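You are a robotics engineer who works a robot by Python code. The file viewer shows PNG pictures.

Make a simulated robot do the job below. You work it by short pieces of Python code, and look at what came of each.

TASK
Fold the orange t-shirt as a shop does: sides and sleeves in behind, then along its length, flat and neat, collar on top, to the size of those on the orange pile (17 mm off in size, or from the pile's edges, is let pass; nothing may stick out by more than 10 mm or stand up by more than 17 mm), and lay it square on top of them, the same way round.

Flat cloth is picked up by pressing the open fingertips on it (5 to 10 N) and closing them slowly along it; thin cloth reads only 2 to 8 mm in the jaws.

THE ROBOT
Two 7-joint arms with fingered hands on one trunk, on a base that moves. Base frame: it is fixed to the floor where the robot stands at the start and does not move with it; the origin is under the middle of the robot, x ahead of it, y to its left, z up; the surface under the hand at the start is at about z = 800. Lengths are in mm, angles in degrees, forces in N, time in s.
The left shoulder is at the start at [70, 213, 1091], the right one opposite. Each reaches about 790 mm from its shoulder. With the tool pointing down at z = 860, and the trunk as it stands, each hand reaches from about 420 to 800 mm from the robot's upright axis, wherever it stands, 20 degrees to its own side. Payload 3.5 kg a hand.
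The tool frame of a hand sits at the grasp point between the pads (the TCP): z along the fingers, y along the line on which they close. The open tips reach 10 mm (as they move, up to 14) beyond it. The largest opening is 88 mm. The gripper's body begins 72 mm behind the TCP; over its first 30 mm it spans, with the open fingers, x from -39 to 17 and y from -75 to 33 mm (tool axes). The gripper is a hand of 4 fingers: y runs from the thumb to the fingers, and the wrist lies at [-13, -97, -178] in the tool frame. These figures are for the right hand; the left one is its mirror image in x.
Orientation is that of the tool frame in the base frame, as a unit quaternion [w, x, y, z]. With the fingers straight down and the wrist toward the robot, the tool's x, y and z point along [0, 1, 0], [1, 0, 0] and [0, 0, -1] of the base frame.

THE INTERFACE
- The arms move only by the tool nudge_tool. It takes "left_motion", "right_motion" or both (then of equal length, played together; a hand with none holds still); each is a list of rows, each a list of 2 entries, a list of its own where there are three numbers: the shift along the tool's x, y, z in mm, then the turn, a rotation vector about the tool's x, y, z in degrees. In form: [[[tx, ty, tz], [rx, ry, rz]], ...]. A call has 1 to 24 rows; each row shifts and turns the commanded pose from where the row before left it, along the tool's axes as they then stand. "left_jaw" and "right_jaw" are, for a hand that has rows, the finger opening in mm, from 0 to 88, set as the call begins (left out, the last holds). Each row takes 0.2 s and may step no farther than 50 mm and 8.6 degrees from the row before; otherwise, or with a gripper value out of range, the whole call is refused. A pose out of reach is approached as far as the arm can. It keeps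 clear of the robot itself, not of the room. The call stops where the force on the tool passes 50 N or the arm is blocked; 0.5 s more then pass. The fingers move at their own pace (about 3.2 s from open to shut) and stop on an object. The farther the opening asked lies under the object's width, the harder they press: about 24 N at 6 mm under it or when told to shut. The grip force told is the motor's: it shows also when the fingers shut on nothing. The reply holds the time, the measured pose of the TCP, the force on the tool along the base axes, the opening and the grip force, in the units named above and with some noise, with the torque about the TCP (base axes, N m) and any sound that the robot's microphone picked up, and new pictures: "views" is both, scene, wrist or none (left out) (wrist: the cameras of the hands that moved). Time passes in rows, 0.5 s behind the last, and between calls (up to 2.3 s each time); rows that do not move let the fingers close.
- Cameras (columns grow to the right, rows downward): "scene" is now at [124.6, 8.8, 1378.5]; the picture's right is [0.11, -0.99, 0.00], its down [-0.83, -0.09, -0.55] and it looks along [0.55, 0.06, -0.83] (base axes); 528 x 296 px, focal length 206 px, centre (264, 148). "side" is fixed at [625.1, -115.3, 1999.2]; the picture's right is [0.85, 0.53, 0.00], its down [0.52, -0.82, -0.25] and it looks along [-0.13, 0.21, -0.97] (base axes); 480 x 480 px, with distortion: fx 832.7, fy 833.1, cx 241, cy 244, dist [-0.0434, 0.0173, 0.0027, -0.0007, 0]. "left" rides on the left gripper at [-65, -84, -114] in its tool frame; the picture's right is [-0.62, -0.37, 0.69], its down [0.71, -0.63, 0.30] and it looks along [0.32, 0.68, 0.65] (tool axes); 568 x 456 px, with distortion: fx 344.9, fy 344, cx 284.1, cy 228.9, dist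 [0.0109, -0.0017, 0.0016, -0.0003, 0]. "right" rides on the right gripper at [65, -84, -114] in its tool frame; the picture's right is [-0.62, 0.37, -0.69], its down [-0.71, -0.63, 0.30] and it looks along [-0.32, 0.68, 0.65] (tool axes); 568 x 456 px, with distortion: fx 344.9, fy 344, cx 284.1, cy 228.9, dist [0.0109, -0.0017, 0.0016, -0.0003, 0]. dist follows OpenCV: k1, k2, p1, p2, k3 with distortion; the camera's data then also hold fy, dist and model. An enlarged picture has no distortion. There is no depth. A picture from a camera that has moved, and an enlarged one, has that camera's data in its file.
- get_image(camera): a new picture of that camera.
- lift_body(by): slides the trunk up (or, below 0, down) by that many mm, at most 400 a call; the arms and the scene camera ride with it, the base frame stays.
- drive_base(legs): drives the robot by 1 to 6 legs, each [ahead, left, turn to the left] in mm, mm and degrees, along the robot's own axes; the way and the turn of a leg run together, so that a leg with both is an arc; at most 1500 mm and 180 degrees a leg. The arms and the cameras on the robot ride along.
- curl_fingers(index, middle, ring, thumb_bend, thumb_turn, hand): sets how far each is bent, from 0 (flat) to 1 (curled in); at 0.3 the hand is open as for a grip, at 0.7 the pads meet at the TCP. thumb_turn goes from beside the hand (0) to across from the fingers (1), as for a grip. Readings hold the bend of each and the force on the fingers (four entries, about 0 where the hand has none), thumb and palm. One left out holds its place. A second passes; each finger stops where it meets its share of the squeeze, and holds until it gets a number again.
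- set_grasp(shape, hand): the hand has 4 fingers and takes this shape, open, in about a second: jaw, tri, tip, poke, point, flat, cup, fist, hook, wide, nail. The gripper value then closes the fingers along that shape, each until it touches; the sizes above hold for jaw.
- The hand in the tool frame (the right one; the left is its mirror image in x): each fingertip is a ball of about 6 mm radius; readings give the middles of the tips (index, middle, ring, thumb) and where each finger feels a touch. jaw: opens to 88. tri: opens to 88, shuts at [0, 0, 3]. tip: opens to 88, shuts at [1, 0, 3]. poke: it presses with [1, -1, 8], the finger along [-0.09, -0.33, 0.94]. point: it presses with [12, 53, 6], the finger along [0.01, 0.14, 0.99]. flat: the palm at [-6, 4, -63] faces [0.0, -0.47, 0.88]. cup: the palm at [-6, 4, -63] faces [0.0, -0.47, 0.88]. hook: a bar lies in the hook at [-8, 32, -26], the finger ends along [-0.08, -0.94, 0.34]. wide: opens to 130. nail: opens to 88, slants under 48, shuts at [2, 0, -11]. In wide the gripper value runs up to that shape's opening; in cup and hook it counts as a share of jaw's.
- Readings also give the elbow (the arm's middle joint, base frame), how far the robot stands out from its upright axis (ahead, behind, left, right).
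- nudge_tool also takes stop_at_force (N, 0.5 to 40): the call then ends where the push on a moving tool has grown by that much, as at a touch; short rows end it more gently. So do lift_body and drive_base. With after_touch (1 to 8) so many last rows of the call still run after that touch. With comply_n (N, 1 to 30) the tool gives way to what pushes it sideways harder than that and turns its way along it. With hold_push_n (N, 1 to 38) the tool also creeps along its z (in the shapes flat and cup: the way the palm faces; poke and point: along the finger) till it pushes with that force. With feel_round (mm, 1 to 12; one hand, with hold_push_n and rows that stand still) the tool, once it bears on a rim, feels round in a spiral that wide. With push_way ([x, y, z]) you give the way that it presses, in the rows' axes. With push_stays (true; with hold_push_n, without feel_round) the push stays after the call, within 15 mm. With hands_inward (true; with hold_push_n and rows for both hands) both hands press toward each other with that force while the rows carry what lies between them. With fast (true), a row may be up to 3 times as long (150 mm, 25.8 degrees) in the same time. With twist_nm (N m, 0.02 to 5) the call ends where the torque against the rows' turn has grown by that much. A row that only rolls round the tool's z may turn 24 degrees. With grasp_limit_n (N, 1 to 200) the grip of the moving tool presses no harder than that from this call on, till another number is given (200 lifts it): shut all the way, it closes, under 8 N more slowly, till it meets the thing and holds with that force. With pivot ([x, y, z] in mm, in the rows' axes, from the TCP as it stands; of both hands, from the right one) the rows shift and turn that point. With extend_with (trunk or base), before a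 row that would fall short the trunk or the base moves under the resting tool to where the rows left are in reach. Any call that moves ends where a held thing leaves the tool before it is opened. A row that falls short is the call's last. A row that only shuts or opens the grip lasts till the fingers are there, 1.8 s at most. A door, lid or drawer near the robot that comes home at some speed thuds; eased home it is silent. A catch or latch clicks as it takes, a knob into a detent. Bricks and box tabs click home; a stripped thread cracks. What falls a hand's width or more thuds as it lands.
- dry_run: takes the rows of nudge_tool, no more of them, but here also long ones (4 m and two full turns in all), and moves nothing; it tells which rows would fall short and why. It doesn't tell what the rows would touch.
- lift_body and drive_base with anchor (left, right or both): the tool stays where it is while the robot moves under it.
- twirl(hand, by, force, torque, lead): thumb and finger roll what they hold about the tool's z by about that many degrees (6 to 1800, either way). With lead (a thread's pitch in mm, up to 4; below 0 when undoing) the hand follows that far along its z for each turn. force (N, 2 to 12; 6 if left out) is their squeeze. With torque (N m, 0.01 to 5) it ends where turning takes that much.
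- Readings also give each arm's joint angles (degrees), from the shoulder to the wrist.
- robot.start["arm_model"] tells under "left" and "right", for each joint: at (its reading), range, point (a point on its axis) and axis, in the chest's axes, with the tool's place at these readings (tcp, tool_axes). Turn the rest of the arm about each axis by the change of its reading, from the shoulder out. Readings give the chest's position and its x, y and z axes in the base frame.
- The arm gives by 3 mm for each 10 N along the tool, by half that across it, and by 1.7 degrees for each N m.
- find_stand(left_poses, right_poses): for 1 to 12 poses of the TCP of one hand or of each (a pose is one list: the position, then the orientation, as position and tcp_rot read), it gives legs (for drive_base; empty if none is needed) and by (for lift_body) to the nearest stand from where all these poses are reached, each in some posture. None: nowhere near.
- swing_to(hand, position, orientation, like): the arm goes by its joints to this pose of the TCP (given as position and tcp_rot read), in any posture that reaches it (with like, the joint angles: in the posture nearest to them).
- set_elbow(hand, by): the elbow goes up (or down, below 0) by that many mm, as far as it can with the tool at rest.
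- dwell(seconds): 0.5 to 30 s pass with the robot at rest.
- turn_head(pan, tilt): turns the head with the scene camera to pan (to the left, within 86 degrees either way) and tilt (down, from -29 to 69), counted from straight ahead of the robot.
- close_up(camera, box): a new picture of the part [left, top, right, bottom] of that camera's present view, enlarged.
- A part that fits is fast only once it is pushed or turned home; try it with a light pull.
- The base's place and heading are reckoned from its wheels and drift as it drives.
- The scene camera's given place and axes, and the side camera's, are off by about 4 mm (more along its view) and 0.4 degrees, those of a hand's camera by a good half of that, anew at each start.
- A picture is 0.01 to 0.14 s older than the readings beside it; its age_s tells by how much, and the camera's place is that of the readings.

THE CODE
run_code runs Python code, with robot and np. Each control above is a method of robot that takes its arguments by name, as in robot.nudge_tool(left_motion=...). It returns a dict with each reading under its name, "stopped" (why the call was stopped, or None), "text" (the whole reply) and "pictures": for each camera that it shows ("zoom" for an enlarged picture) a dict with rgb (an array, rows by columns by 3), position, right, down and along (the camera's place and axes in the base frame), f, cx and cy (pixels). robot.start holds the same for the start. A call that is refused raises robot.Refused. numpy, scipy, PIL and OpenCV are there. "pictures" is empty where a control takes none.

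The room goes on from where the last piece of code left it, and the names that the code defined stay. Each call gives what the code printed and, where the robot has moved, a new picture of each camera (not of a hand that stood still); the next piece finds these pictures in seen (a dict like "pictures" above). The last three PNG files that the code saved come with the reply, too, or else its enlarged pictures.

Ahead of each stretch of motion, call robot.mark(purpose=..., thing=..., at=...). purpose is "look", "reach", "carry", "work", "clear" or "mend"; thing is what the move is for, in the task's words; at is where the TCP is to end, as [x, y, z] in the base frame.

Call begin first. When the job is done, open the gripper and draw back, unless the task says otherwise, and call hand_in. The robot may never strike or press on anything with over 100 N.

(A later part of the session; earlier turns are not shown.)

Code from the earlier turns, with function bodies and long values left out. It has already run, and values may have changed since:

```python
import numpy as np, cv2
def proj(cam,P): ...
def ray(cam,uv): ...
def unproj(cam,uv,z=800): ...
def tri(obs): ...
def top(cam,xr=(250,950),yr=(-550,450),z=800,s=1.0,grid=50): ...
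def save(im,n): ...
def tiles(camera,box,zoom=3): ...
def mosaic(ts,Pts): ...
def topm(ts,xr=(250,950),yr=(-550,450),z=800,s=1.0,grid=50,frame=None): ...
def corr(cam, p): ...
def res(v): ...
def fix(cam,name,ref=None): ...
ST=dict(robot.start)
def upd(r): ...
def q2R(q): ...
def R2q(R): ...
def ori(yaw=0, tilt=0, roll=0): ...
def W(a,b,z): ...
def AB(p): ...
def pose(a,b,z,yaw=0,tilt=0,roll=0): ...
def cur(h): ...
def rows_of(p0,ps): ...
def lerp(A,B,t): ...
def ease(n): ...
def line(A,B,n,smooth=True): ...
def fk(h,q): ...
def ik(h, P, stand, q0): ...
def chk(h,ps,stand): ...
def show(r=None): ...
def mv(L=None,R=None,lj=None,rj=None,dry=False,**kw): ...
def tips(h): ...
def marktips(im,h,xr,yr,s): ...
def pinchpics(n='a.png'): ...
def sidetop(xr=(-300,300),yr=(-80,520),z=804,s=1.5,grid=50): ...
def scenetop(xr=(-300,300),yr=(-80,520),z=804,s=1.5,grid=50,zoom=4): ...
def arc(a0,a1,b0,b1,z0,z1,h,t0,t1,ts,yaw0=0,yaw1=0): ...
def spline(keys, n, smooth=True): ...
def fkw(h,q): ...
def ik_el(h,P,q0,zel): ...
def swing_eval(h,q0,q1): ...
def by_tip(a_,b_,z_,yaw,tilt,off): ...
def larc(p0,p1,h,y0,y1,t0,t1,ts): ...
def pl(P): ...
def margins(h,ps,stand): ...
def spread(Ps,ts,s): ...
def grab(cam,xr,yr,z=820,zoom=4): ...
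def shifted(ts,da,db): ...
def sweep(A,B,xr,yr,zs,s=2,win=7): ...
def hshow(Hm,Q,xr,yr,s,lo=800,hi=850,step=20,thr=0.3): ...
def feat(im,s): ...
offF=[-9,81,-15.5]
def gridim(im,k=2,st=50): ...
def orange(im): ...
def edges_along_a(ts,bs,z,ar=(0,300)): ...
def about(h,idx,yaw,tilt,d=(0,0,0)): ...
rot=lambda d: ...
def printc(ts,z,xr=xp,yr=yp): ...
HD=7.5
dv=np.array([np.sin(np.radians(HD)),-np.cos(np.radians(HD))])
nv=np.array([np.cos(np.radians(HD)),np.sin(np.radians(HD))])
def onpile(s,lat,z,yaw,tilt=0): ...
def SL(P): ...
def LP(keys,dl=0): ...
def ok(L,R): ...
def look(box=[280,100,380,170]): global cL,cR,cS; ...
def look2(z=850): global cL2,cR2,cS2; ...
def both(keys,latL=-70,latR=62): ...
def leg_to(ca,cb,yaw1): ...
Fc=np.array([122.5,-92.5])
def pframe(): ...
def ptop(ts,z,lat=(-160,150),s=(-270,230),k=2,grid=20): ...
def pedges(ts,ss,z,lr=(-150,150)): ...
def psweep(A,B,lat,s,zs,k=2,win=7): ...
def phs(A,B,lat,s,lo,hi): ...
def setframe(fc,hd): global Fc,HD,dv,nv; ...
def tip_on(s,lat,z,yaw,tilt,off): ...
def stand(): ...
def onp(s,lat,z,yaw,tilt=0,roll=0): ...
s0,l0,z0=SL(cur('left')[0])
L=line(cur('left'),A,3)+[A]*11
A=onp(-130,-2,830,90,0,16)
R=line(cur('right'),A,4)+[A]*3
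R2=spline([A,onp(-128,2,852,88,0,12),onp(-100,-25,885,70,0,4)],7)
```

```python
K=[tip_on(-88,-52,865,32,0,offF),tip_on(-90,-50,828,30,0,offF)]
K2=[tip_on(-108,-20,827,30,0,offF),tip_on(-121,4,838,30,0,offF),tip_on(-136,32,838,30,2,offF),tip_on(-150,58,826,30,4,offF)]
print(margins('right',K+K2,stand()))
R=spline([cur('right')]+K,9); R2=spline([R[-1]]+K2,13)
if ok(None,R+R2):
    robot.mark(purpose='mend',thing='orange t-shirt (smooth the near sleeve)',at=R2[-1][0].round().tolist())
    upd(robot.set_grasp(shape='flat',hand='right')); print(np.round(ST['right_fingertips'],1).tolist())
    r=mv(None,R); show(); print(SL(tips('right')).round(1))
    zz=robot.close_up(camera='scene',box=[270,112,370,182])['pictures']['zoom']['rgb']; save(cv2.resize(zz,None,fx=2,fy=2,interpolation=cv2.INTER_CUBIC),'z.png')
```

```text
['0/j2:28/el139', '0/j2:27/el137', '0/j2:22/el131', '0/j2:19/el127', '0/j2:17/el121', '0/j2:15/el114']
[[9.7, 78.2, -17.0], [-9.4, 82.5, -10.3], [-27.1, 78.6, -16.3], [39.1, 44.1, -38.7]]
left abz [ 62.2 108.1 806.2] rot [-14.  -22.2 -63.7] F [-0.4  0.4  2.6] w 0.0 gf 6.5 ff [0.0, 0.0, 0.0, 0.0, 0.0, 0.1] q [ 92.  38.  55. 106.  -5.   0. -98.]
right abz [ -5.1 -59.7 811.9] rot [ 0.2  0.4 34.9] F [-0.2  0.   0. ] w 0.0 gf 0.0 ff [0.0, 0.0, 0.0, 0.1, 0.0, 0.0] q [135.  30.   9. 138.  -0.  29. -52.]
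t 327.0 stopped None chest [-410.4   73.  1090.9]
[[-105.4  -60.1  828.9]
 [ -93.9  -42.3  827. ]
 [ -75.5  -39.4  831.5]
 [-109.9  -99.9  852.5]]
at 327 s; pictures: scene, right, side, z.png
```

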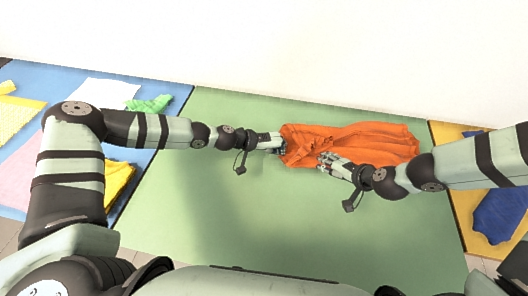

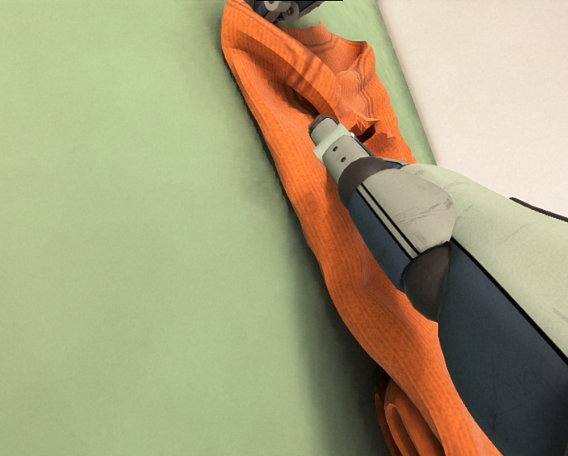

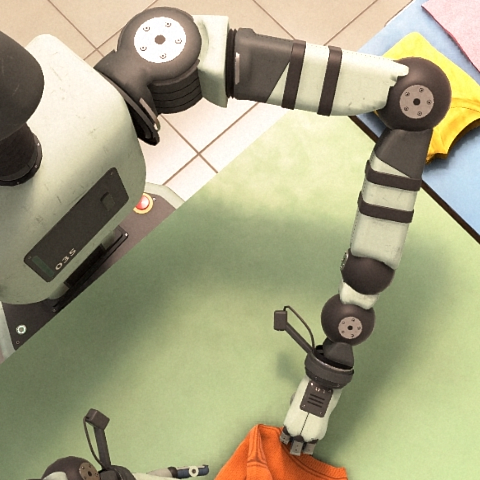

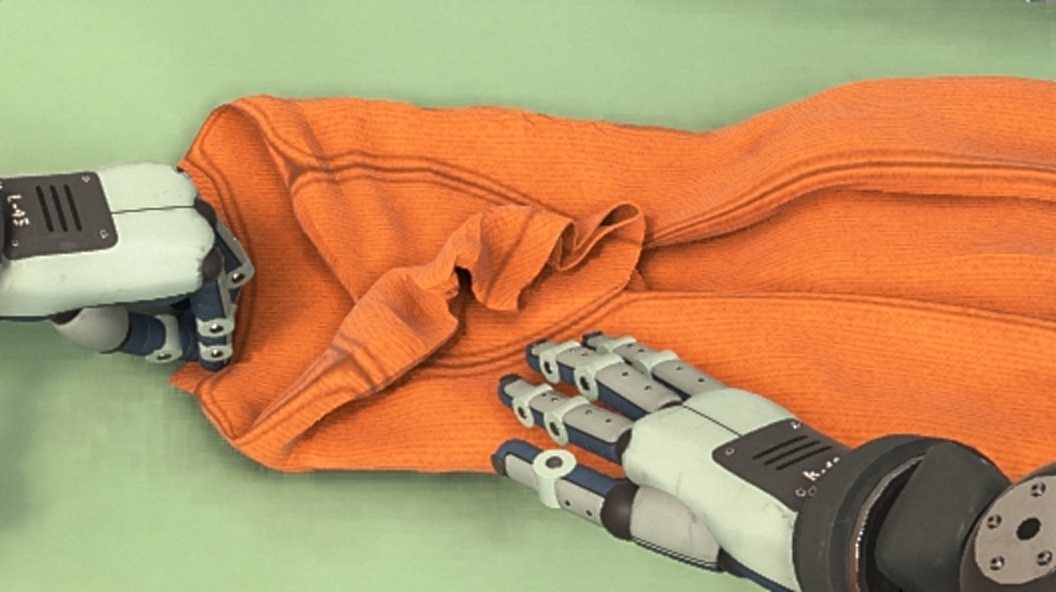

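```python
K2=[tip_on(-106,-22,824,30,0,offF),tip_on(-120,2,833,30,0,offF),tip_on(-135,30,835,30,2,offF),tip_on(-148,56,826,30,4,offF)]
R2=spline([cur('right')]+K2,13)
if ok(None,R2):
    r=mv(None,R2); show(); print(SL(tips('right')).round(1))
    zz=robot.close_up(camera='scene',box=[270,112,370,182])['pictures']['zoom']['rgb']; save(cv2.resize(zz,None,fx=2,fy=2,interpolation=cv2.INTER_CUBIC),'z.png')
    O_S=grab('scene',(-60,290),(-360,190),825,5); save(ptop(O_S,815,k=3),'a.png')
```

```text
left abz [ 62.2 108.2 806.2] rot [-14.1 -22.3 -63.7] F [-0.4  0.2  2.5] w 0.0 gf 6.7 ff [0.1, 0.0, 0.1, 0.0, 0.1, 0.0] q [ 92.  38.  55. 106.  -5.   0. -98.]
right abz [ 95.9   7.8 806.1] rot [ 1.4 -4.1 35. ] F [-0.2  0.1 -0.2] w 0.0 gf 0.1 ff [0.0, 0.1, 0.0, 0.1, 0.0, 0.0] q [125.  18.  20. 116.   1.  22. -41.]
t 330.0 stopped None chest [-410.1   73.3 1090.9]
[[-163.5   44.6  830.8]
 [-151.8   62.8  828.4]
 [-133.2   65.5  832.5]
 [-166.8    3.5  850.3]]
at 330 s; pictures: scene, right, side, z.png, a.png
```

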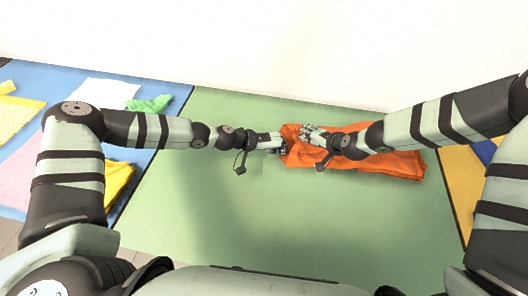

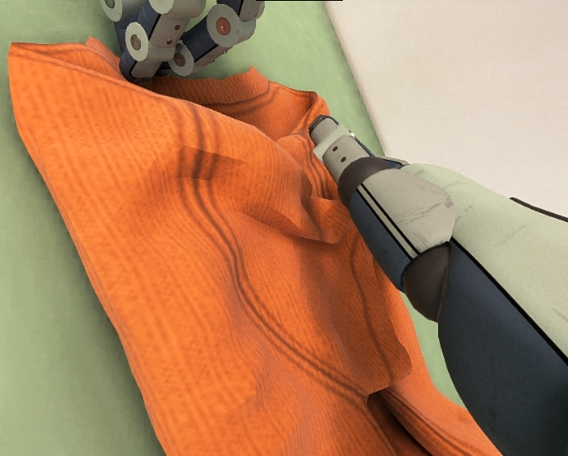

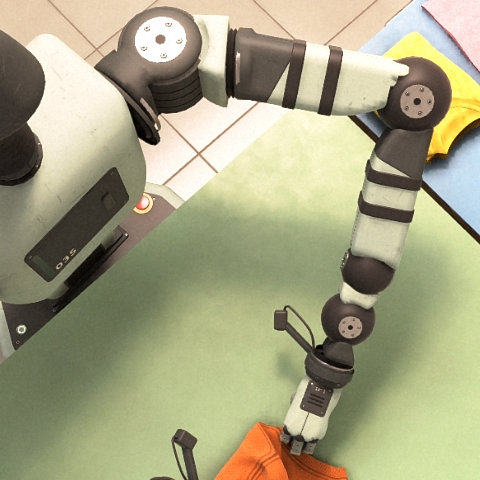

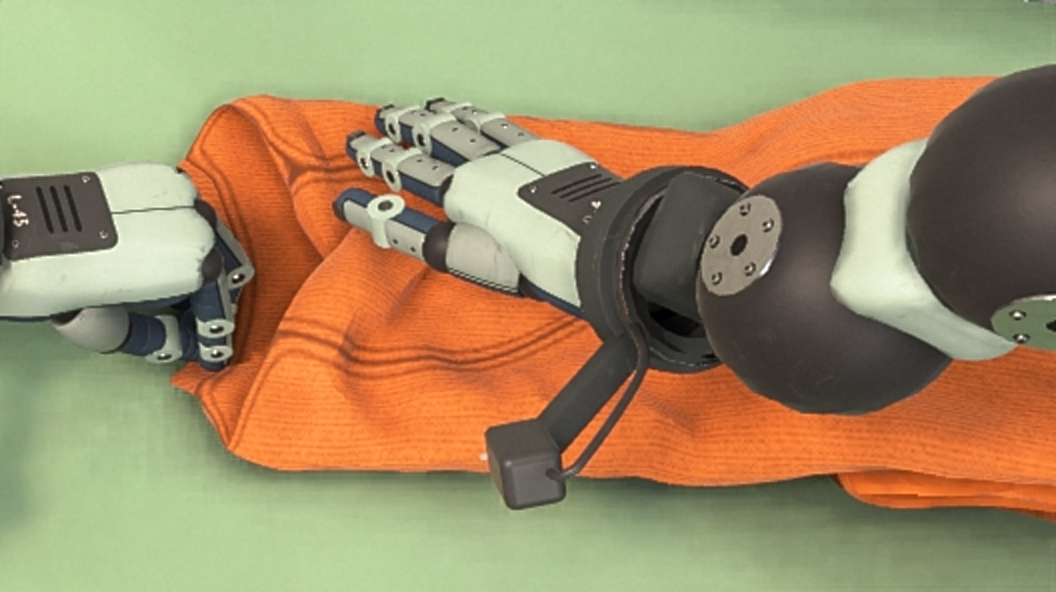

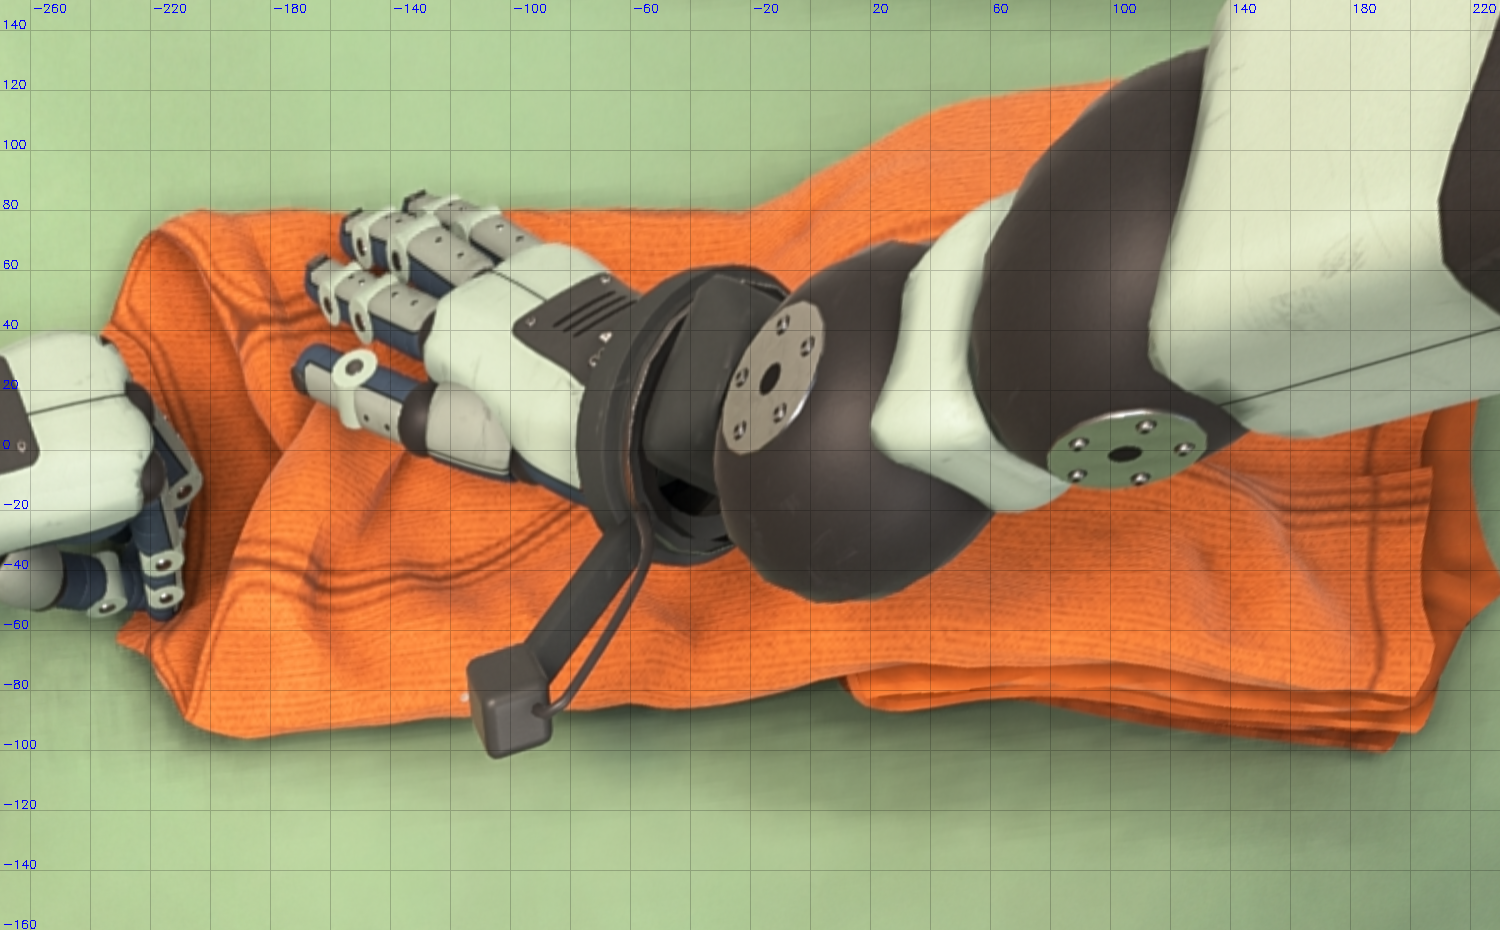

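```python
offF2=[-9,82,-11]
def fp(s,lat,z,yaw=82,tilt=16): return tip_on(s,lat,z,yaw,tilt,offF2)
P0=fp(-185,52,850); P1=fp(-185,52,812)
print(margins('right',[P0,P1,fp(-180,-5,812),fp(-180,-68,812)],stand()))
R=spline([cur('right'),tip_on(-165,60,850,50,10,offF2),P0],9)
# left hand comes off the collar
s0,l0,z0=SL(cur('left')[0]); L=spline([cur('left'),onpile(s0-8,l0,z0+30,-72,22),onpile(-255,-62,880,-80,12)],9)
if ok(L,R):
    robot.mark(purpose='work',thing='orange t-shirt (pat the upper half flat)',at=P1[0].round().tolist())
    r=mv(L,R,lj=30)
    r=mv(None,line(P0,fp(-185,52,803),5,False),stop_at_force=7); show(); print(SL(tips('right')).round(1))
    zz=robot.close_up(camera='scene',box=[270,112,370,182])['pictures']['zoom']['rgb']; save(cv2.resize(zz,None,fx=2,fy=2,interpolation=cv2.INTER_CUBIC),'z.png')
```

```text
['0/j2:24/el75', '0/j2:23/el70', '0/j2:26/el89', '0/j2:29/el106']
left abz [ 39.8 142.2 879.5] rot [ -7.7 -10.1 -74.9] F [-0.2  0.1  0.4] w 30.6 gf 0.1 ff [0.0, 0.0, 0.0, 0.1, 0.0, 0.0] q [112.  39.  56. 111.  16. -15. -91.]
right abz [146.3   7.5 770.7] rot [ 12.1 -13.   86.4] F [-0.2  0.   2.5] w 0.0 gf 0.0 ff [0.0, 0.0, 0.0, 0.0, 0.1, 0.0] q [100.  24.  21.  71. -34. -35. -82.]
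t 334.5 stopped None chest [-410.    73.1 1091.5]
[[-183.1   32.5  811. ]
 [-191.2   52.3  812.2]
 [-180.4   68.8  813.2]
 [-149.5    3.8  822.8]]
at 335 s; pictures: scene, right, left, side, z.png
```

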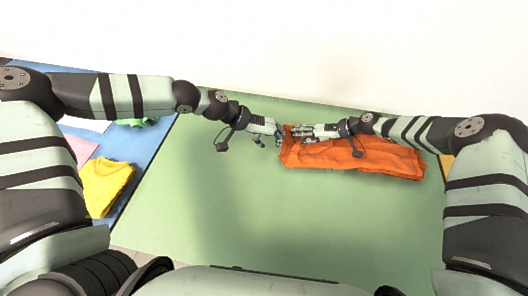

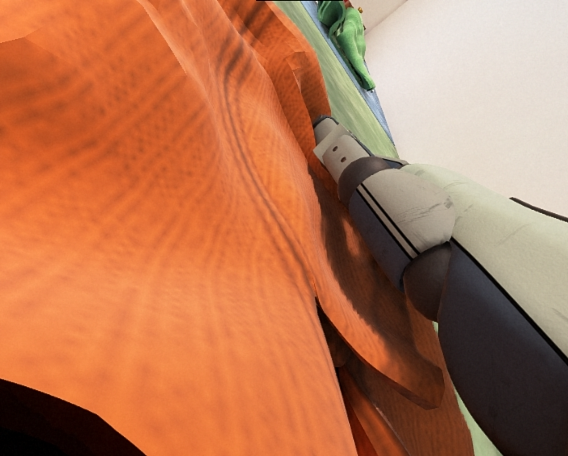

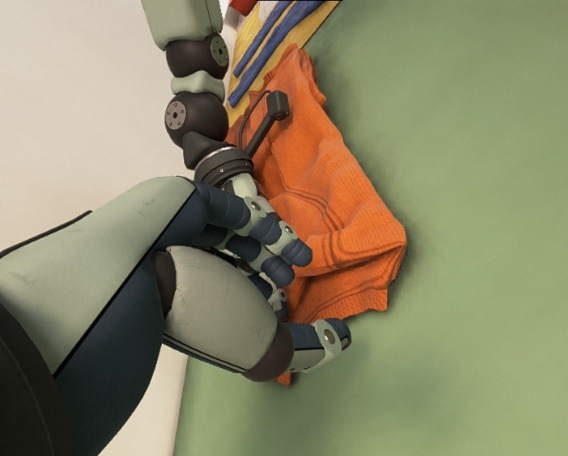

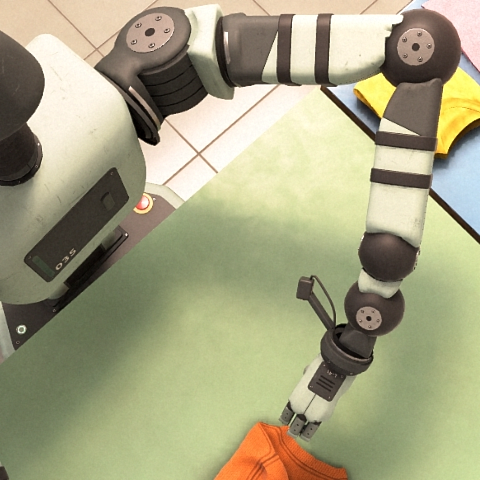

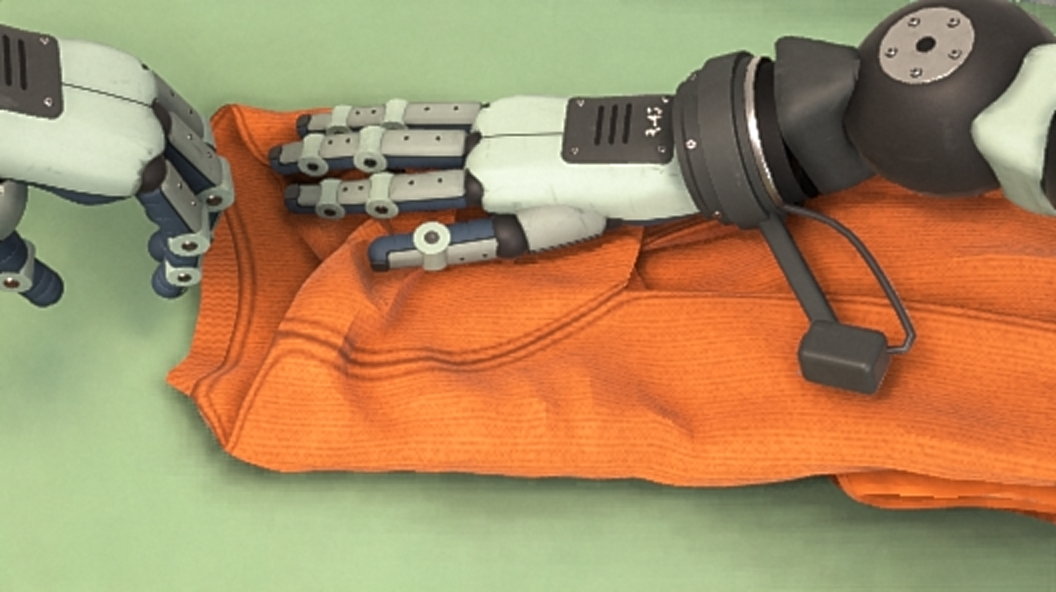

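```python
def hop(A,B,h,n):
    up=lambda P,d:(P[0]+np.array([0,0,d]),P[1])
    return spline([A,up(lerp(A,B,0.08),h*0.8),up(lerp(A,B,0.5),h),up(lerp(A,B,0.92),h*0.8),B],n)
P2=fp(-178,-8,806,82,13); P3=fp(-188,-68,804,82,13)
R=hop(cur('right'),P2,36,9)+[P2]+hop(P2,P3,36,9)+[P3]
if ok(None,R):
    robot.mark(purpose='work',thing='orange t-shirt (pat the upper half flat)',at=P3[0].round().tolist())
    r=mv(None,R); show()
R=spline([cur('right'),fp(-185,-66,850,80,8),onpile(20,-20,915,45,0),onpile(90,10,925,5,0)],13)
if ok(None,R):
    robot.mark(purpose='mend',thing='orange t-shirt (far hem flap)',at=R[-1][0].round().tolist())
    r=mv(None,R); upd(robot.set_grasp(shape='jaw',hand='right')); show()
    O_S=grab('scene',(-60,290),(-360,190),825,5); O_R=[fix(t,'right') for t in tiles('right',[0,0,568,456],2)]
    save(ptop(O_S,812,k=3),'a.png'); save(np.hstack([ptop(c,838,s=(-60,230),k=2.6) for c in (O_S,O_R)]),'b.png')
```

```text
left abz [ 39.9 142.2 879.4] rot [ -7.7 -10.1 -74.9] F [-0.5 -0.   0.3] w 30.6 gf 0.0 ff [0.1, 0.1, 0.0, 0.0, 0.0, 0.0] q [112.  39.  56. 111.  16. -15. -91.]
right abz [ 26.5  -1.  774.4] rot [  9.9 -10.5  86.5] F [0.1 0.5 1.2] w 80.6 gf 0.1 ff [0.0, 0.0, 0.1, 0.0, 0.0, 0.0] q [115.  26.   8. 107. -31. -15. -95.]
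t 339.9 stopped None chest [-410.1   73.2 1091.6]
Traceback (most recent call last):
  File "code148", line 12, in <module>
    r=mv(None,R); upd(robot.set_grasp(shape='jaw',hand='right')); show()
  File "code9", line 15, in mv
    return upd(robot.nudge_tool(**a,**kw))
               ~~~~~~~~~~~~~~~~^^^^^^^^^^
Refused: row 9 steps farther than a row can; nothing moved
at 340 s; pictures: scene, right, side
```

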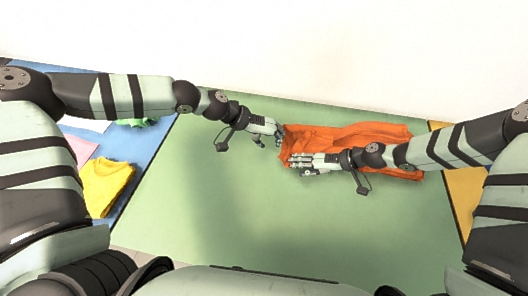

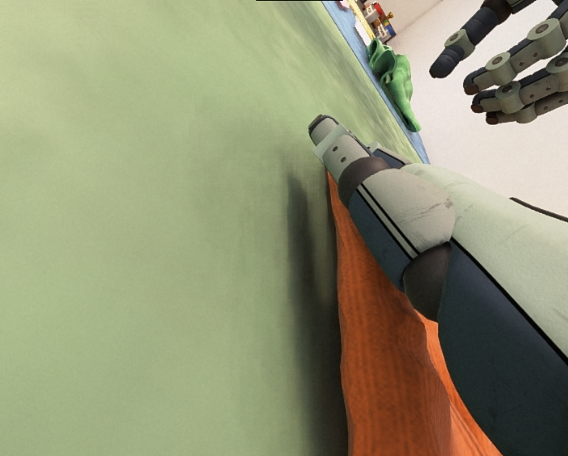

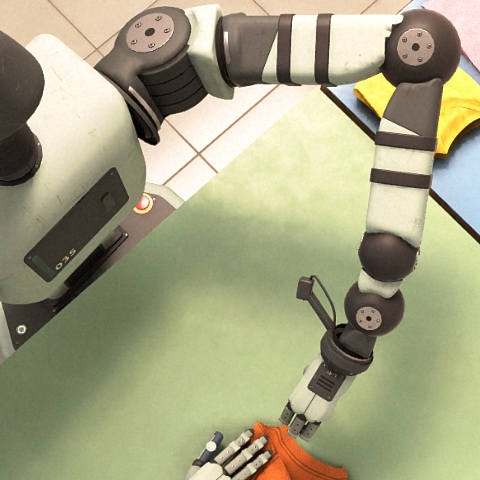

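```python
R=spline([cur('right'),fp(-185,-66,850,80,8),onpile(20,-20,915,45,0),onpile(85,15,925,8,0)],18)
if ok(None,R):
    robot.mark(purpose='mend',thing='orange t-shirt (far hem flap)',at=R[-1][0].round().tolist())
    r=mv(None,R); upd(robot.set_grasp(shape='jaw',hand='right')); show()
    O_S=grab('scene',(-60,290),(-360,190),825,5); O_R=[fix(t,'right') for t in tiles('right',[0,0,568,456],2)]
    save(ptop(O_S,812,k=3),'a.png'); save(np.hstack([ptop(c,838,s=(-60,230),k=2.6) for c in (O_S,O_R)]),'b.png')
```

```text
left abz [ 40.  142.2 879.4] rot [ -7.7 -10.1 -74.9] F [-0.6  0.   0.5] w 30.6 gf 0.0 ff [0.0, 0.0, 0.1, 0.1, 0.0, 0.0] q [112.  39.  56. 111.  16. -15. -91.]
right abz [ 147.5 -188.5  924.9] rot [-0.2  0.3 13.3] F [-0.   0.1  0. ] w 81.6 gf 0.0 ff [0.0, 0.0, 0.0, 0.1, 0.0, 0.1] q [150.  26.  -3. 109.   3.  -5. -32.]
t 344.9 stopped None chest [-410.    73.  1091.3]
at 345 s; pictures: scene, right, side, a.png, b.png
```

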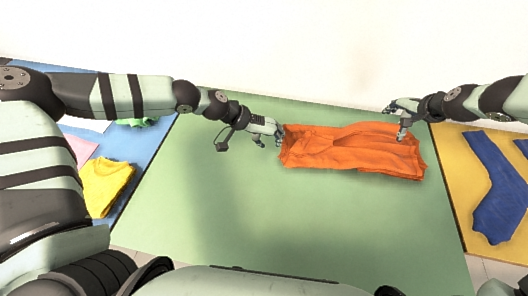

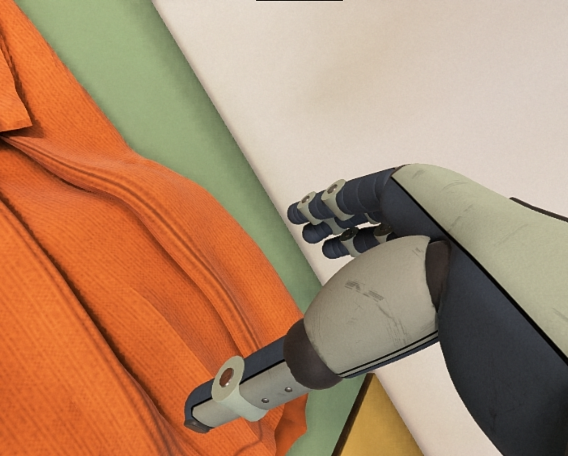

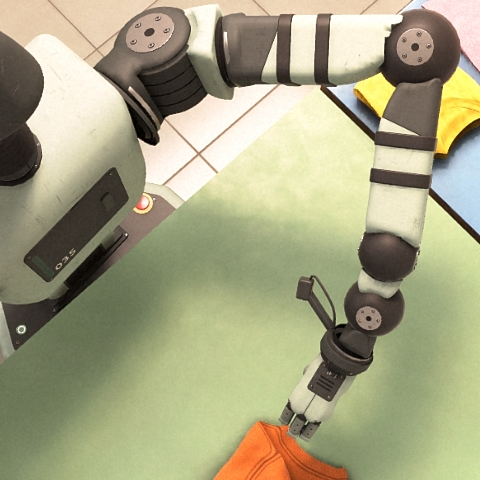

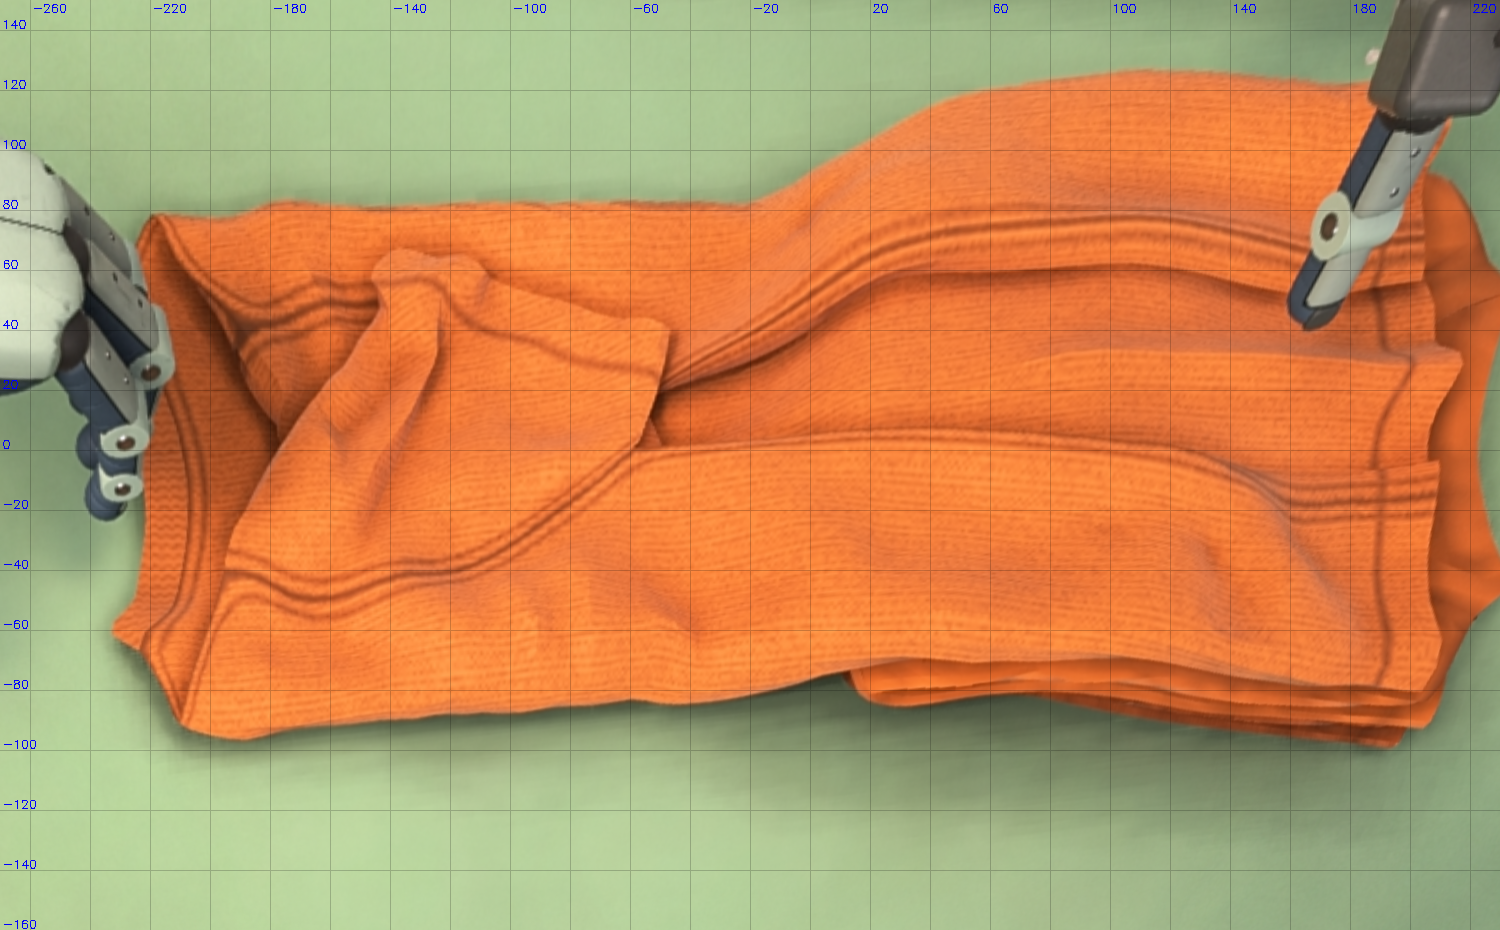

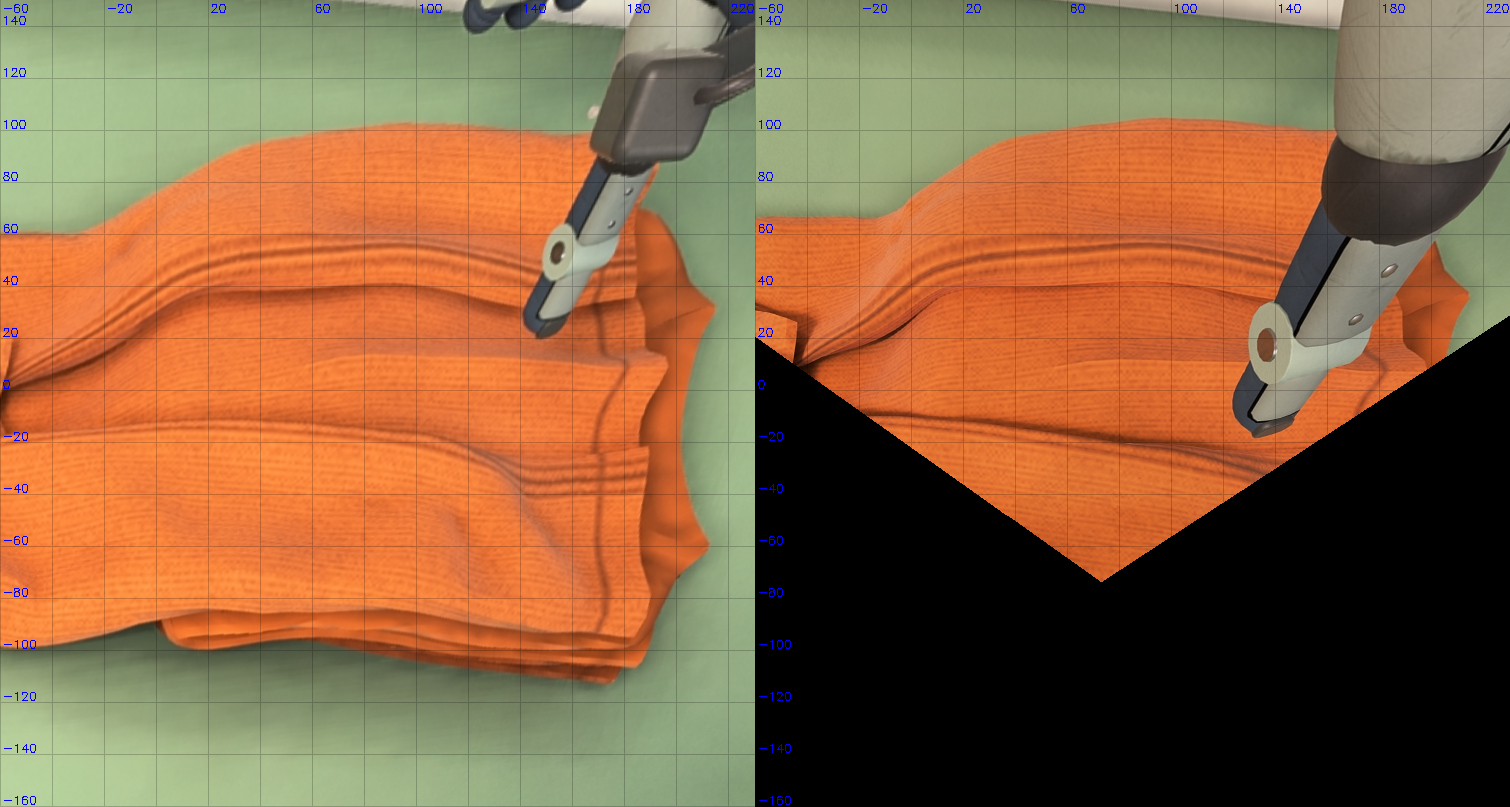

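```python
import inspect
print(Fc,HD)
show()
```

```text
[ 123.8 -106. ] 5.0
left abz [ 40.  142.2 879.4] rot [ -7.7 -10.1 -74.9] F [-0.6  0.   0.5] w 30.6 gf 0.0 ff [0.0, 0.0, 0.1, 0.1, 0.0, 0.0] q [112.  39.  56. 111.  16. -15. -91.]
right abz [ 147.5 -188.5  924.9] rot [-0.2  0.3 13.3] F [-0.   0.1  0. ] w 81.6 gf 0.0 ff [0.0, 0.0, 0.0, 0.1, 0.0, 0.1] q [150.  26.  -3. 109.   3.  -5. -32.]
t 344.9 stopped None chest [-410.    73.  1091.3]
at 345 s; pictures: none, as the robot has not moved
```

```python
r=robot.get_image(camera='scene'); save(r['pictures']['scene']['rgb'],'a.png')
r=robot.get_image(camera='side'); save(r['pictures']['side']['rgb'],'b.png')
r=robot.get_image(camera='right'); save(r['pictures']['right']['rgb'],'c.png')
```

```text
at 345 s; pictures: a.png, b.png, c.png
```

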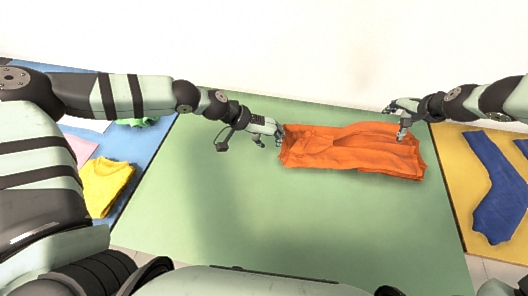

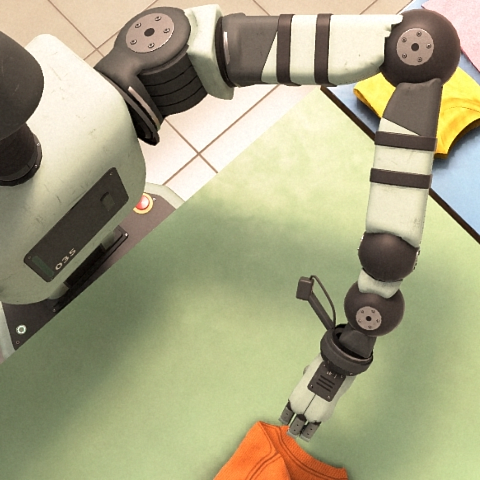

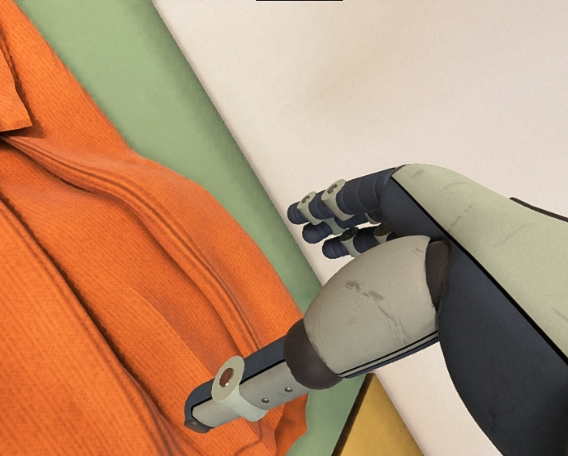

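```python
S=grab('scene',(0,280),(-340,160),825,5)
save(ptop(S,838),'a.png')
z=robot.close_up(camera='scene',box=[330,100,440,200])['pictures']['zoom']['rgb']; save(z,'b.png')
Rr=[fix(t,'right') for t in tiles('right',[0,0,420,456],2)]
save(ptop(Rr,838,lat=(-120,150),s=(-100,230),k=3),'c.png')
print(SL(tips('right')))
```

```text
[[ 72.78  66.91 922.9 ]
 [ 85.64  70.9  921.03]
 [ 99.75  72.47 925.67]
 [ 81.91 -27.06 921.91]]
at 345 s; pictures: a.png, b.png, c.png
```

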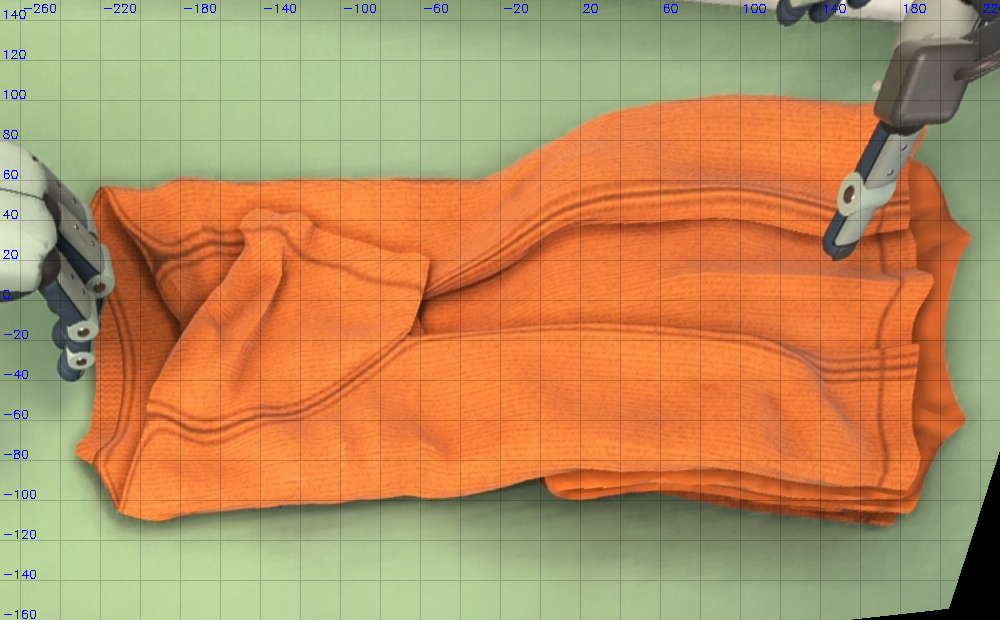

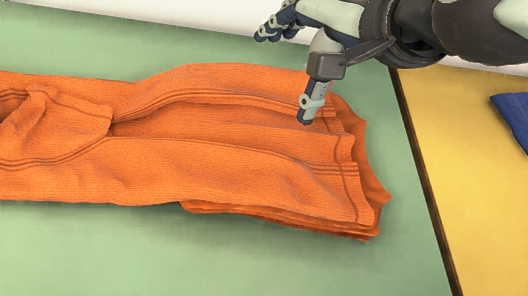

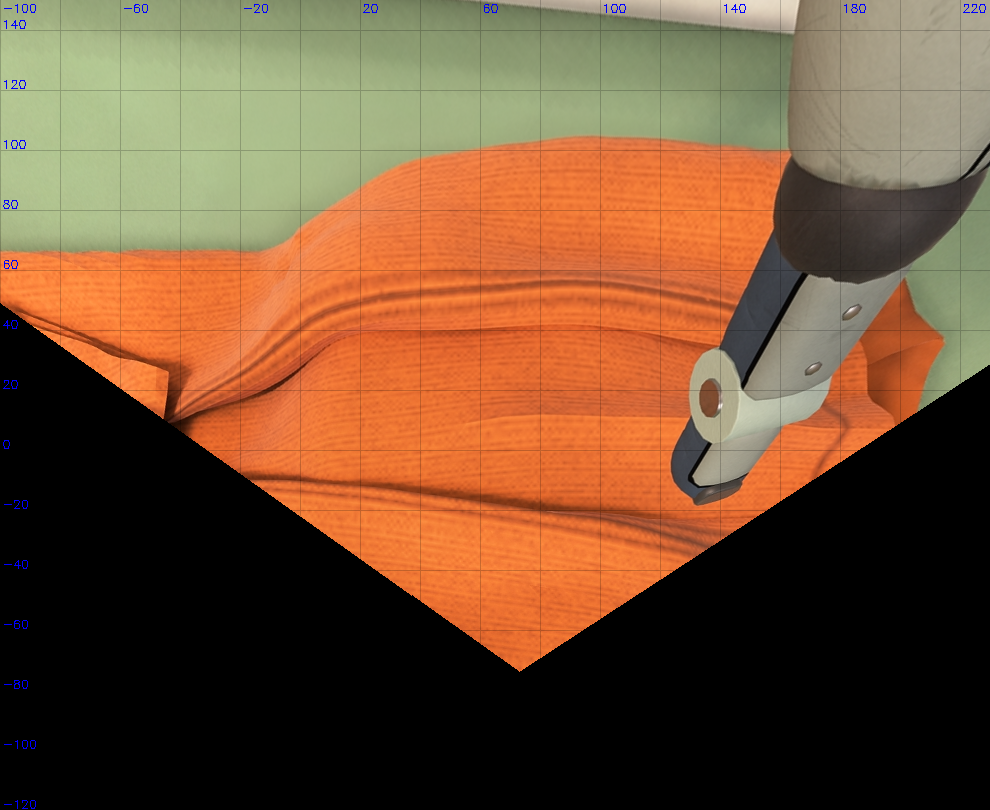

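```python
Hm,Q=psweep(S,Rr,(-80,120),(-60,200),np.arange(805,865,1.0)) if False else (None,None)
save(phs(S,Rr,(-80,120),(-60,200),805,865),'a.png')
print(SL(np.array(S[0]['position'])),SL(np.array(Rr[0]['position'])))
```

```text
[-233.36 -398.6  1380.1 ] [  33.37  -73.63 1034.61]
at 345 s; pictures: a.png
```

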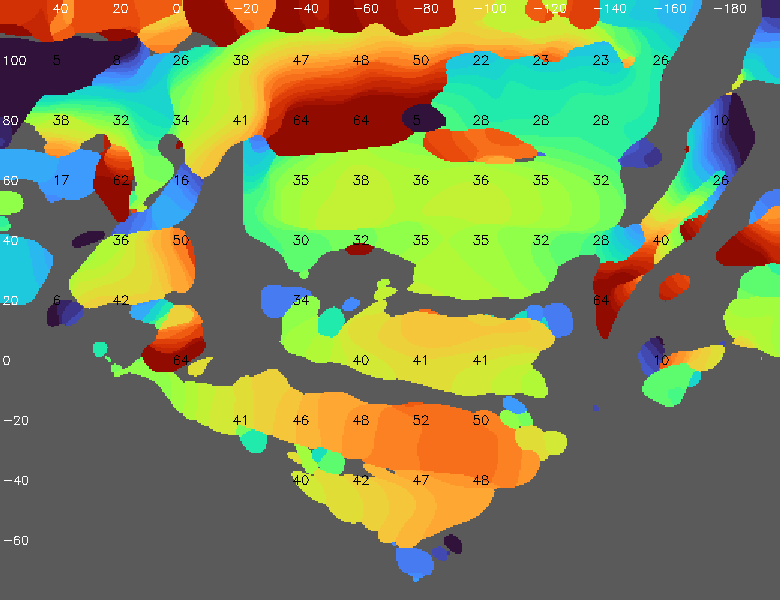

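```python
R0t=Rr
A=cur('right'); B=onpile(170,5,868,0,0)
R=spline([A,onpile(140,8,905,3,0),B],9)
print(ok(None,R))
robot.mark(purpose='reach',thing='hem of the orange t-shirt',at=[float(x) for x in onpile(170,5,840,0,0)[0]])
mv(None,R,rj=26); show()
R1t=[fix(t,'right') for t in tiles('right',[0,0,420,456],2)]
S1=grab('scene',(0,280),(-340,160),825,5)
save(ptop(R1t,836,lat=(-80,150),s=(0,240),k=3),'a.png')
save(ptop(S1,836,lat=(-130,150),s=(-20,240),k=3),'b.png')
save(phs(R0t,R1t,(-40,120),(40,220),815,860),'c.png')
print(SL(tips('right')), SL(np.array(R1t[0]['position'])))
```

```text
True
left abz [ 40.  142.1 879.4] rot [ -7.7 -10.1 -74.9] F [-0.6  0.3  0.5] w 30.6 gf 0.1 ff [0.0, 0.0, 0.0, 0.0, 0.0, 0.1] q [112.  39.  56. 111.  16. -15. -91.]
right abz [ 143.3 -274.   868.6] rot [ 0.1 -0.2  5.1] F [-0.1  0.4  0. ] w 25.9 gf 0.0 ff [0.0, 0.0, 0.0, 0.0, 0.0, 0.0] q [145.  35. -11. 104.  -1.   0. -37.]
t 348.4 stopped None chest [-409.9   72.8 1091.3]
[[164.5   23.56 865.69]
 [177.9   23.98 864.36]
 [192.1   25.18 868.84]
 [169.05 -14.24 866.22]] [106.45 -77.79 977.82]
at 348 s; pictures: scene, right, side, a.png, b.png, c.png
```

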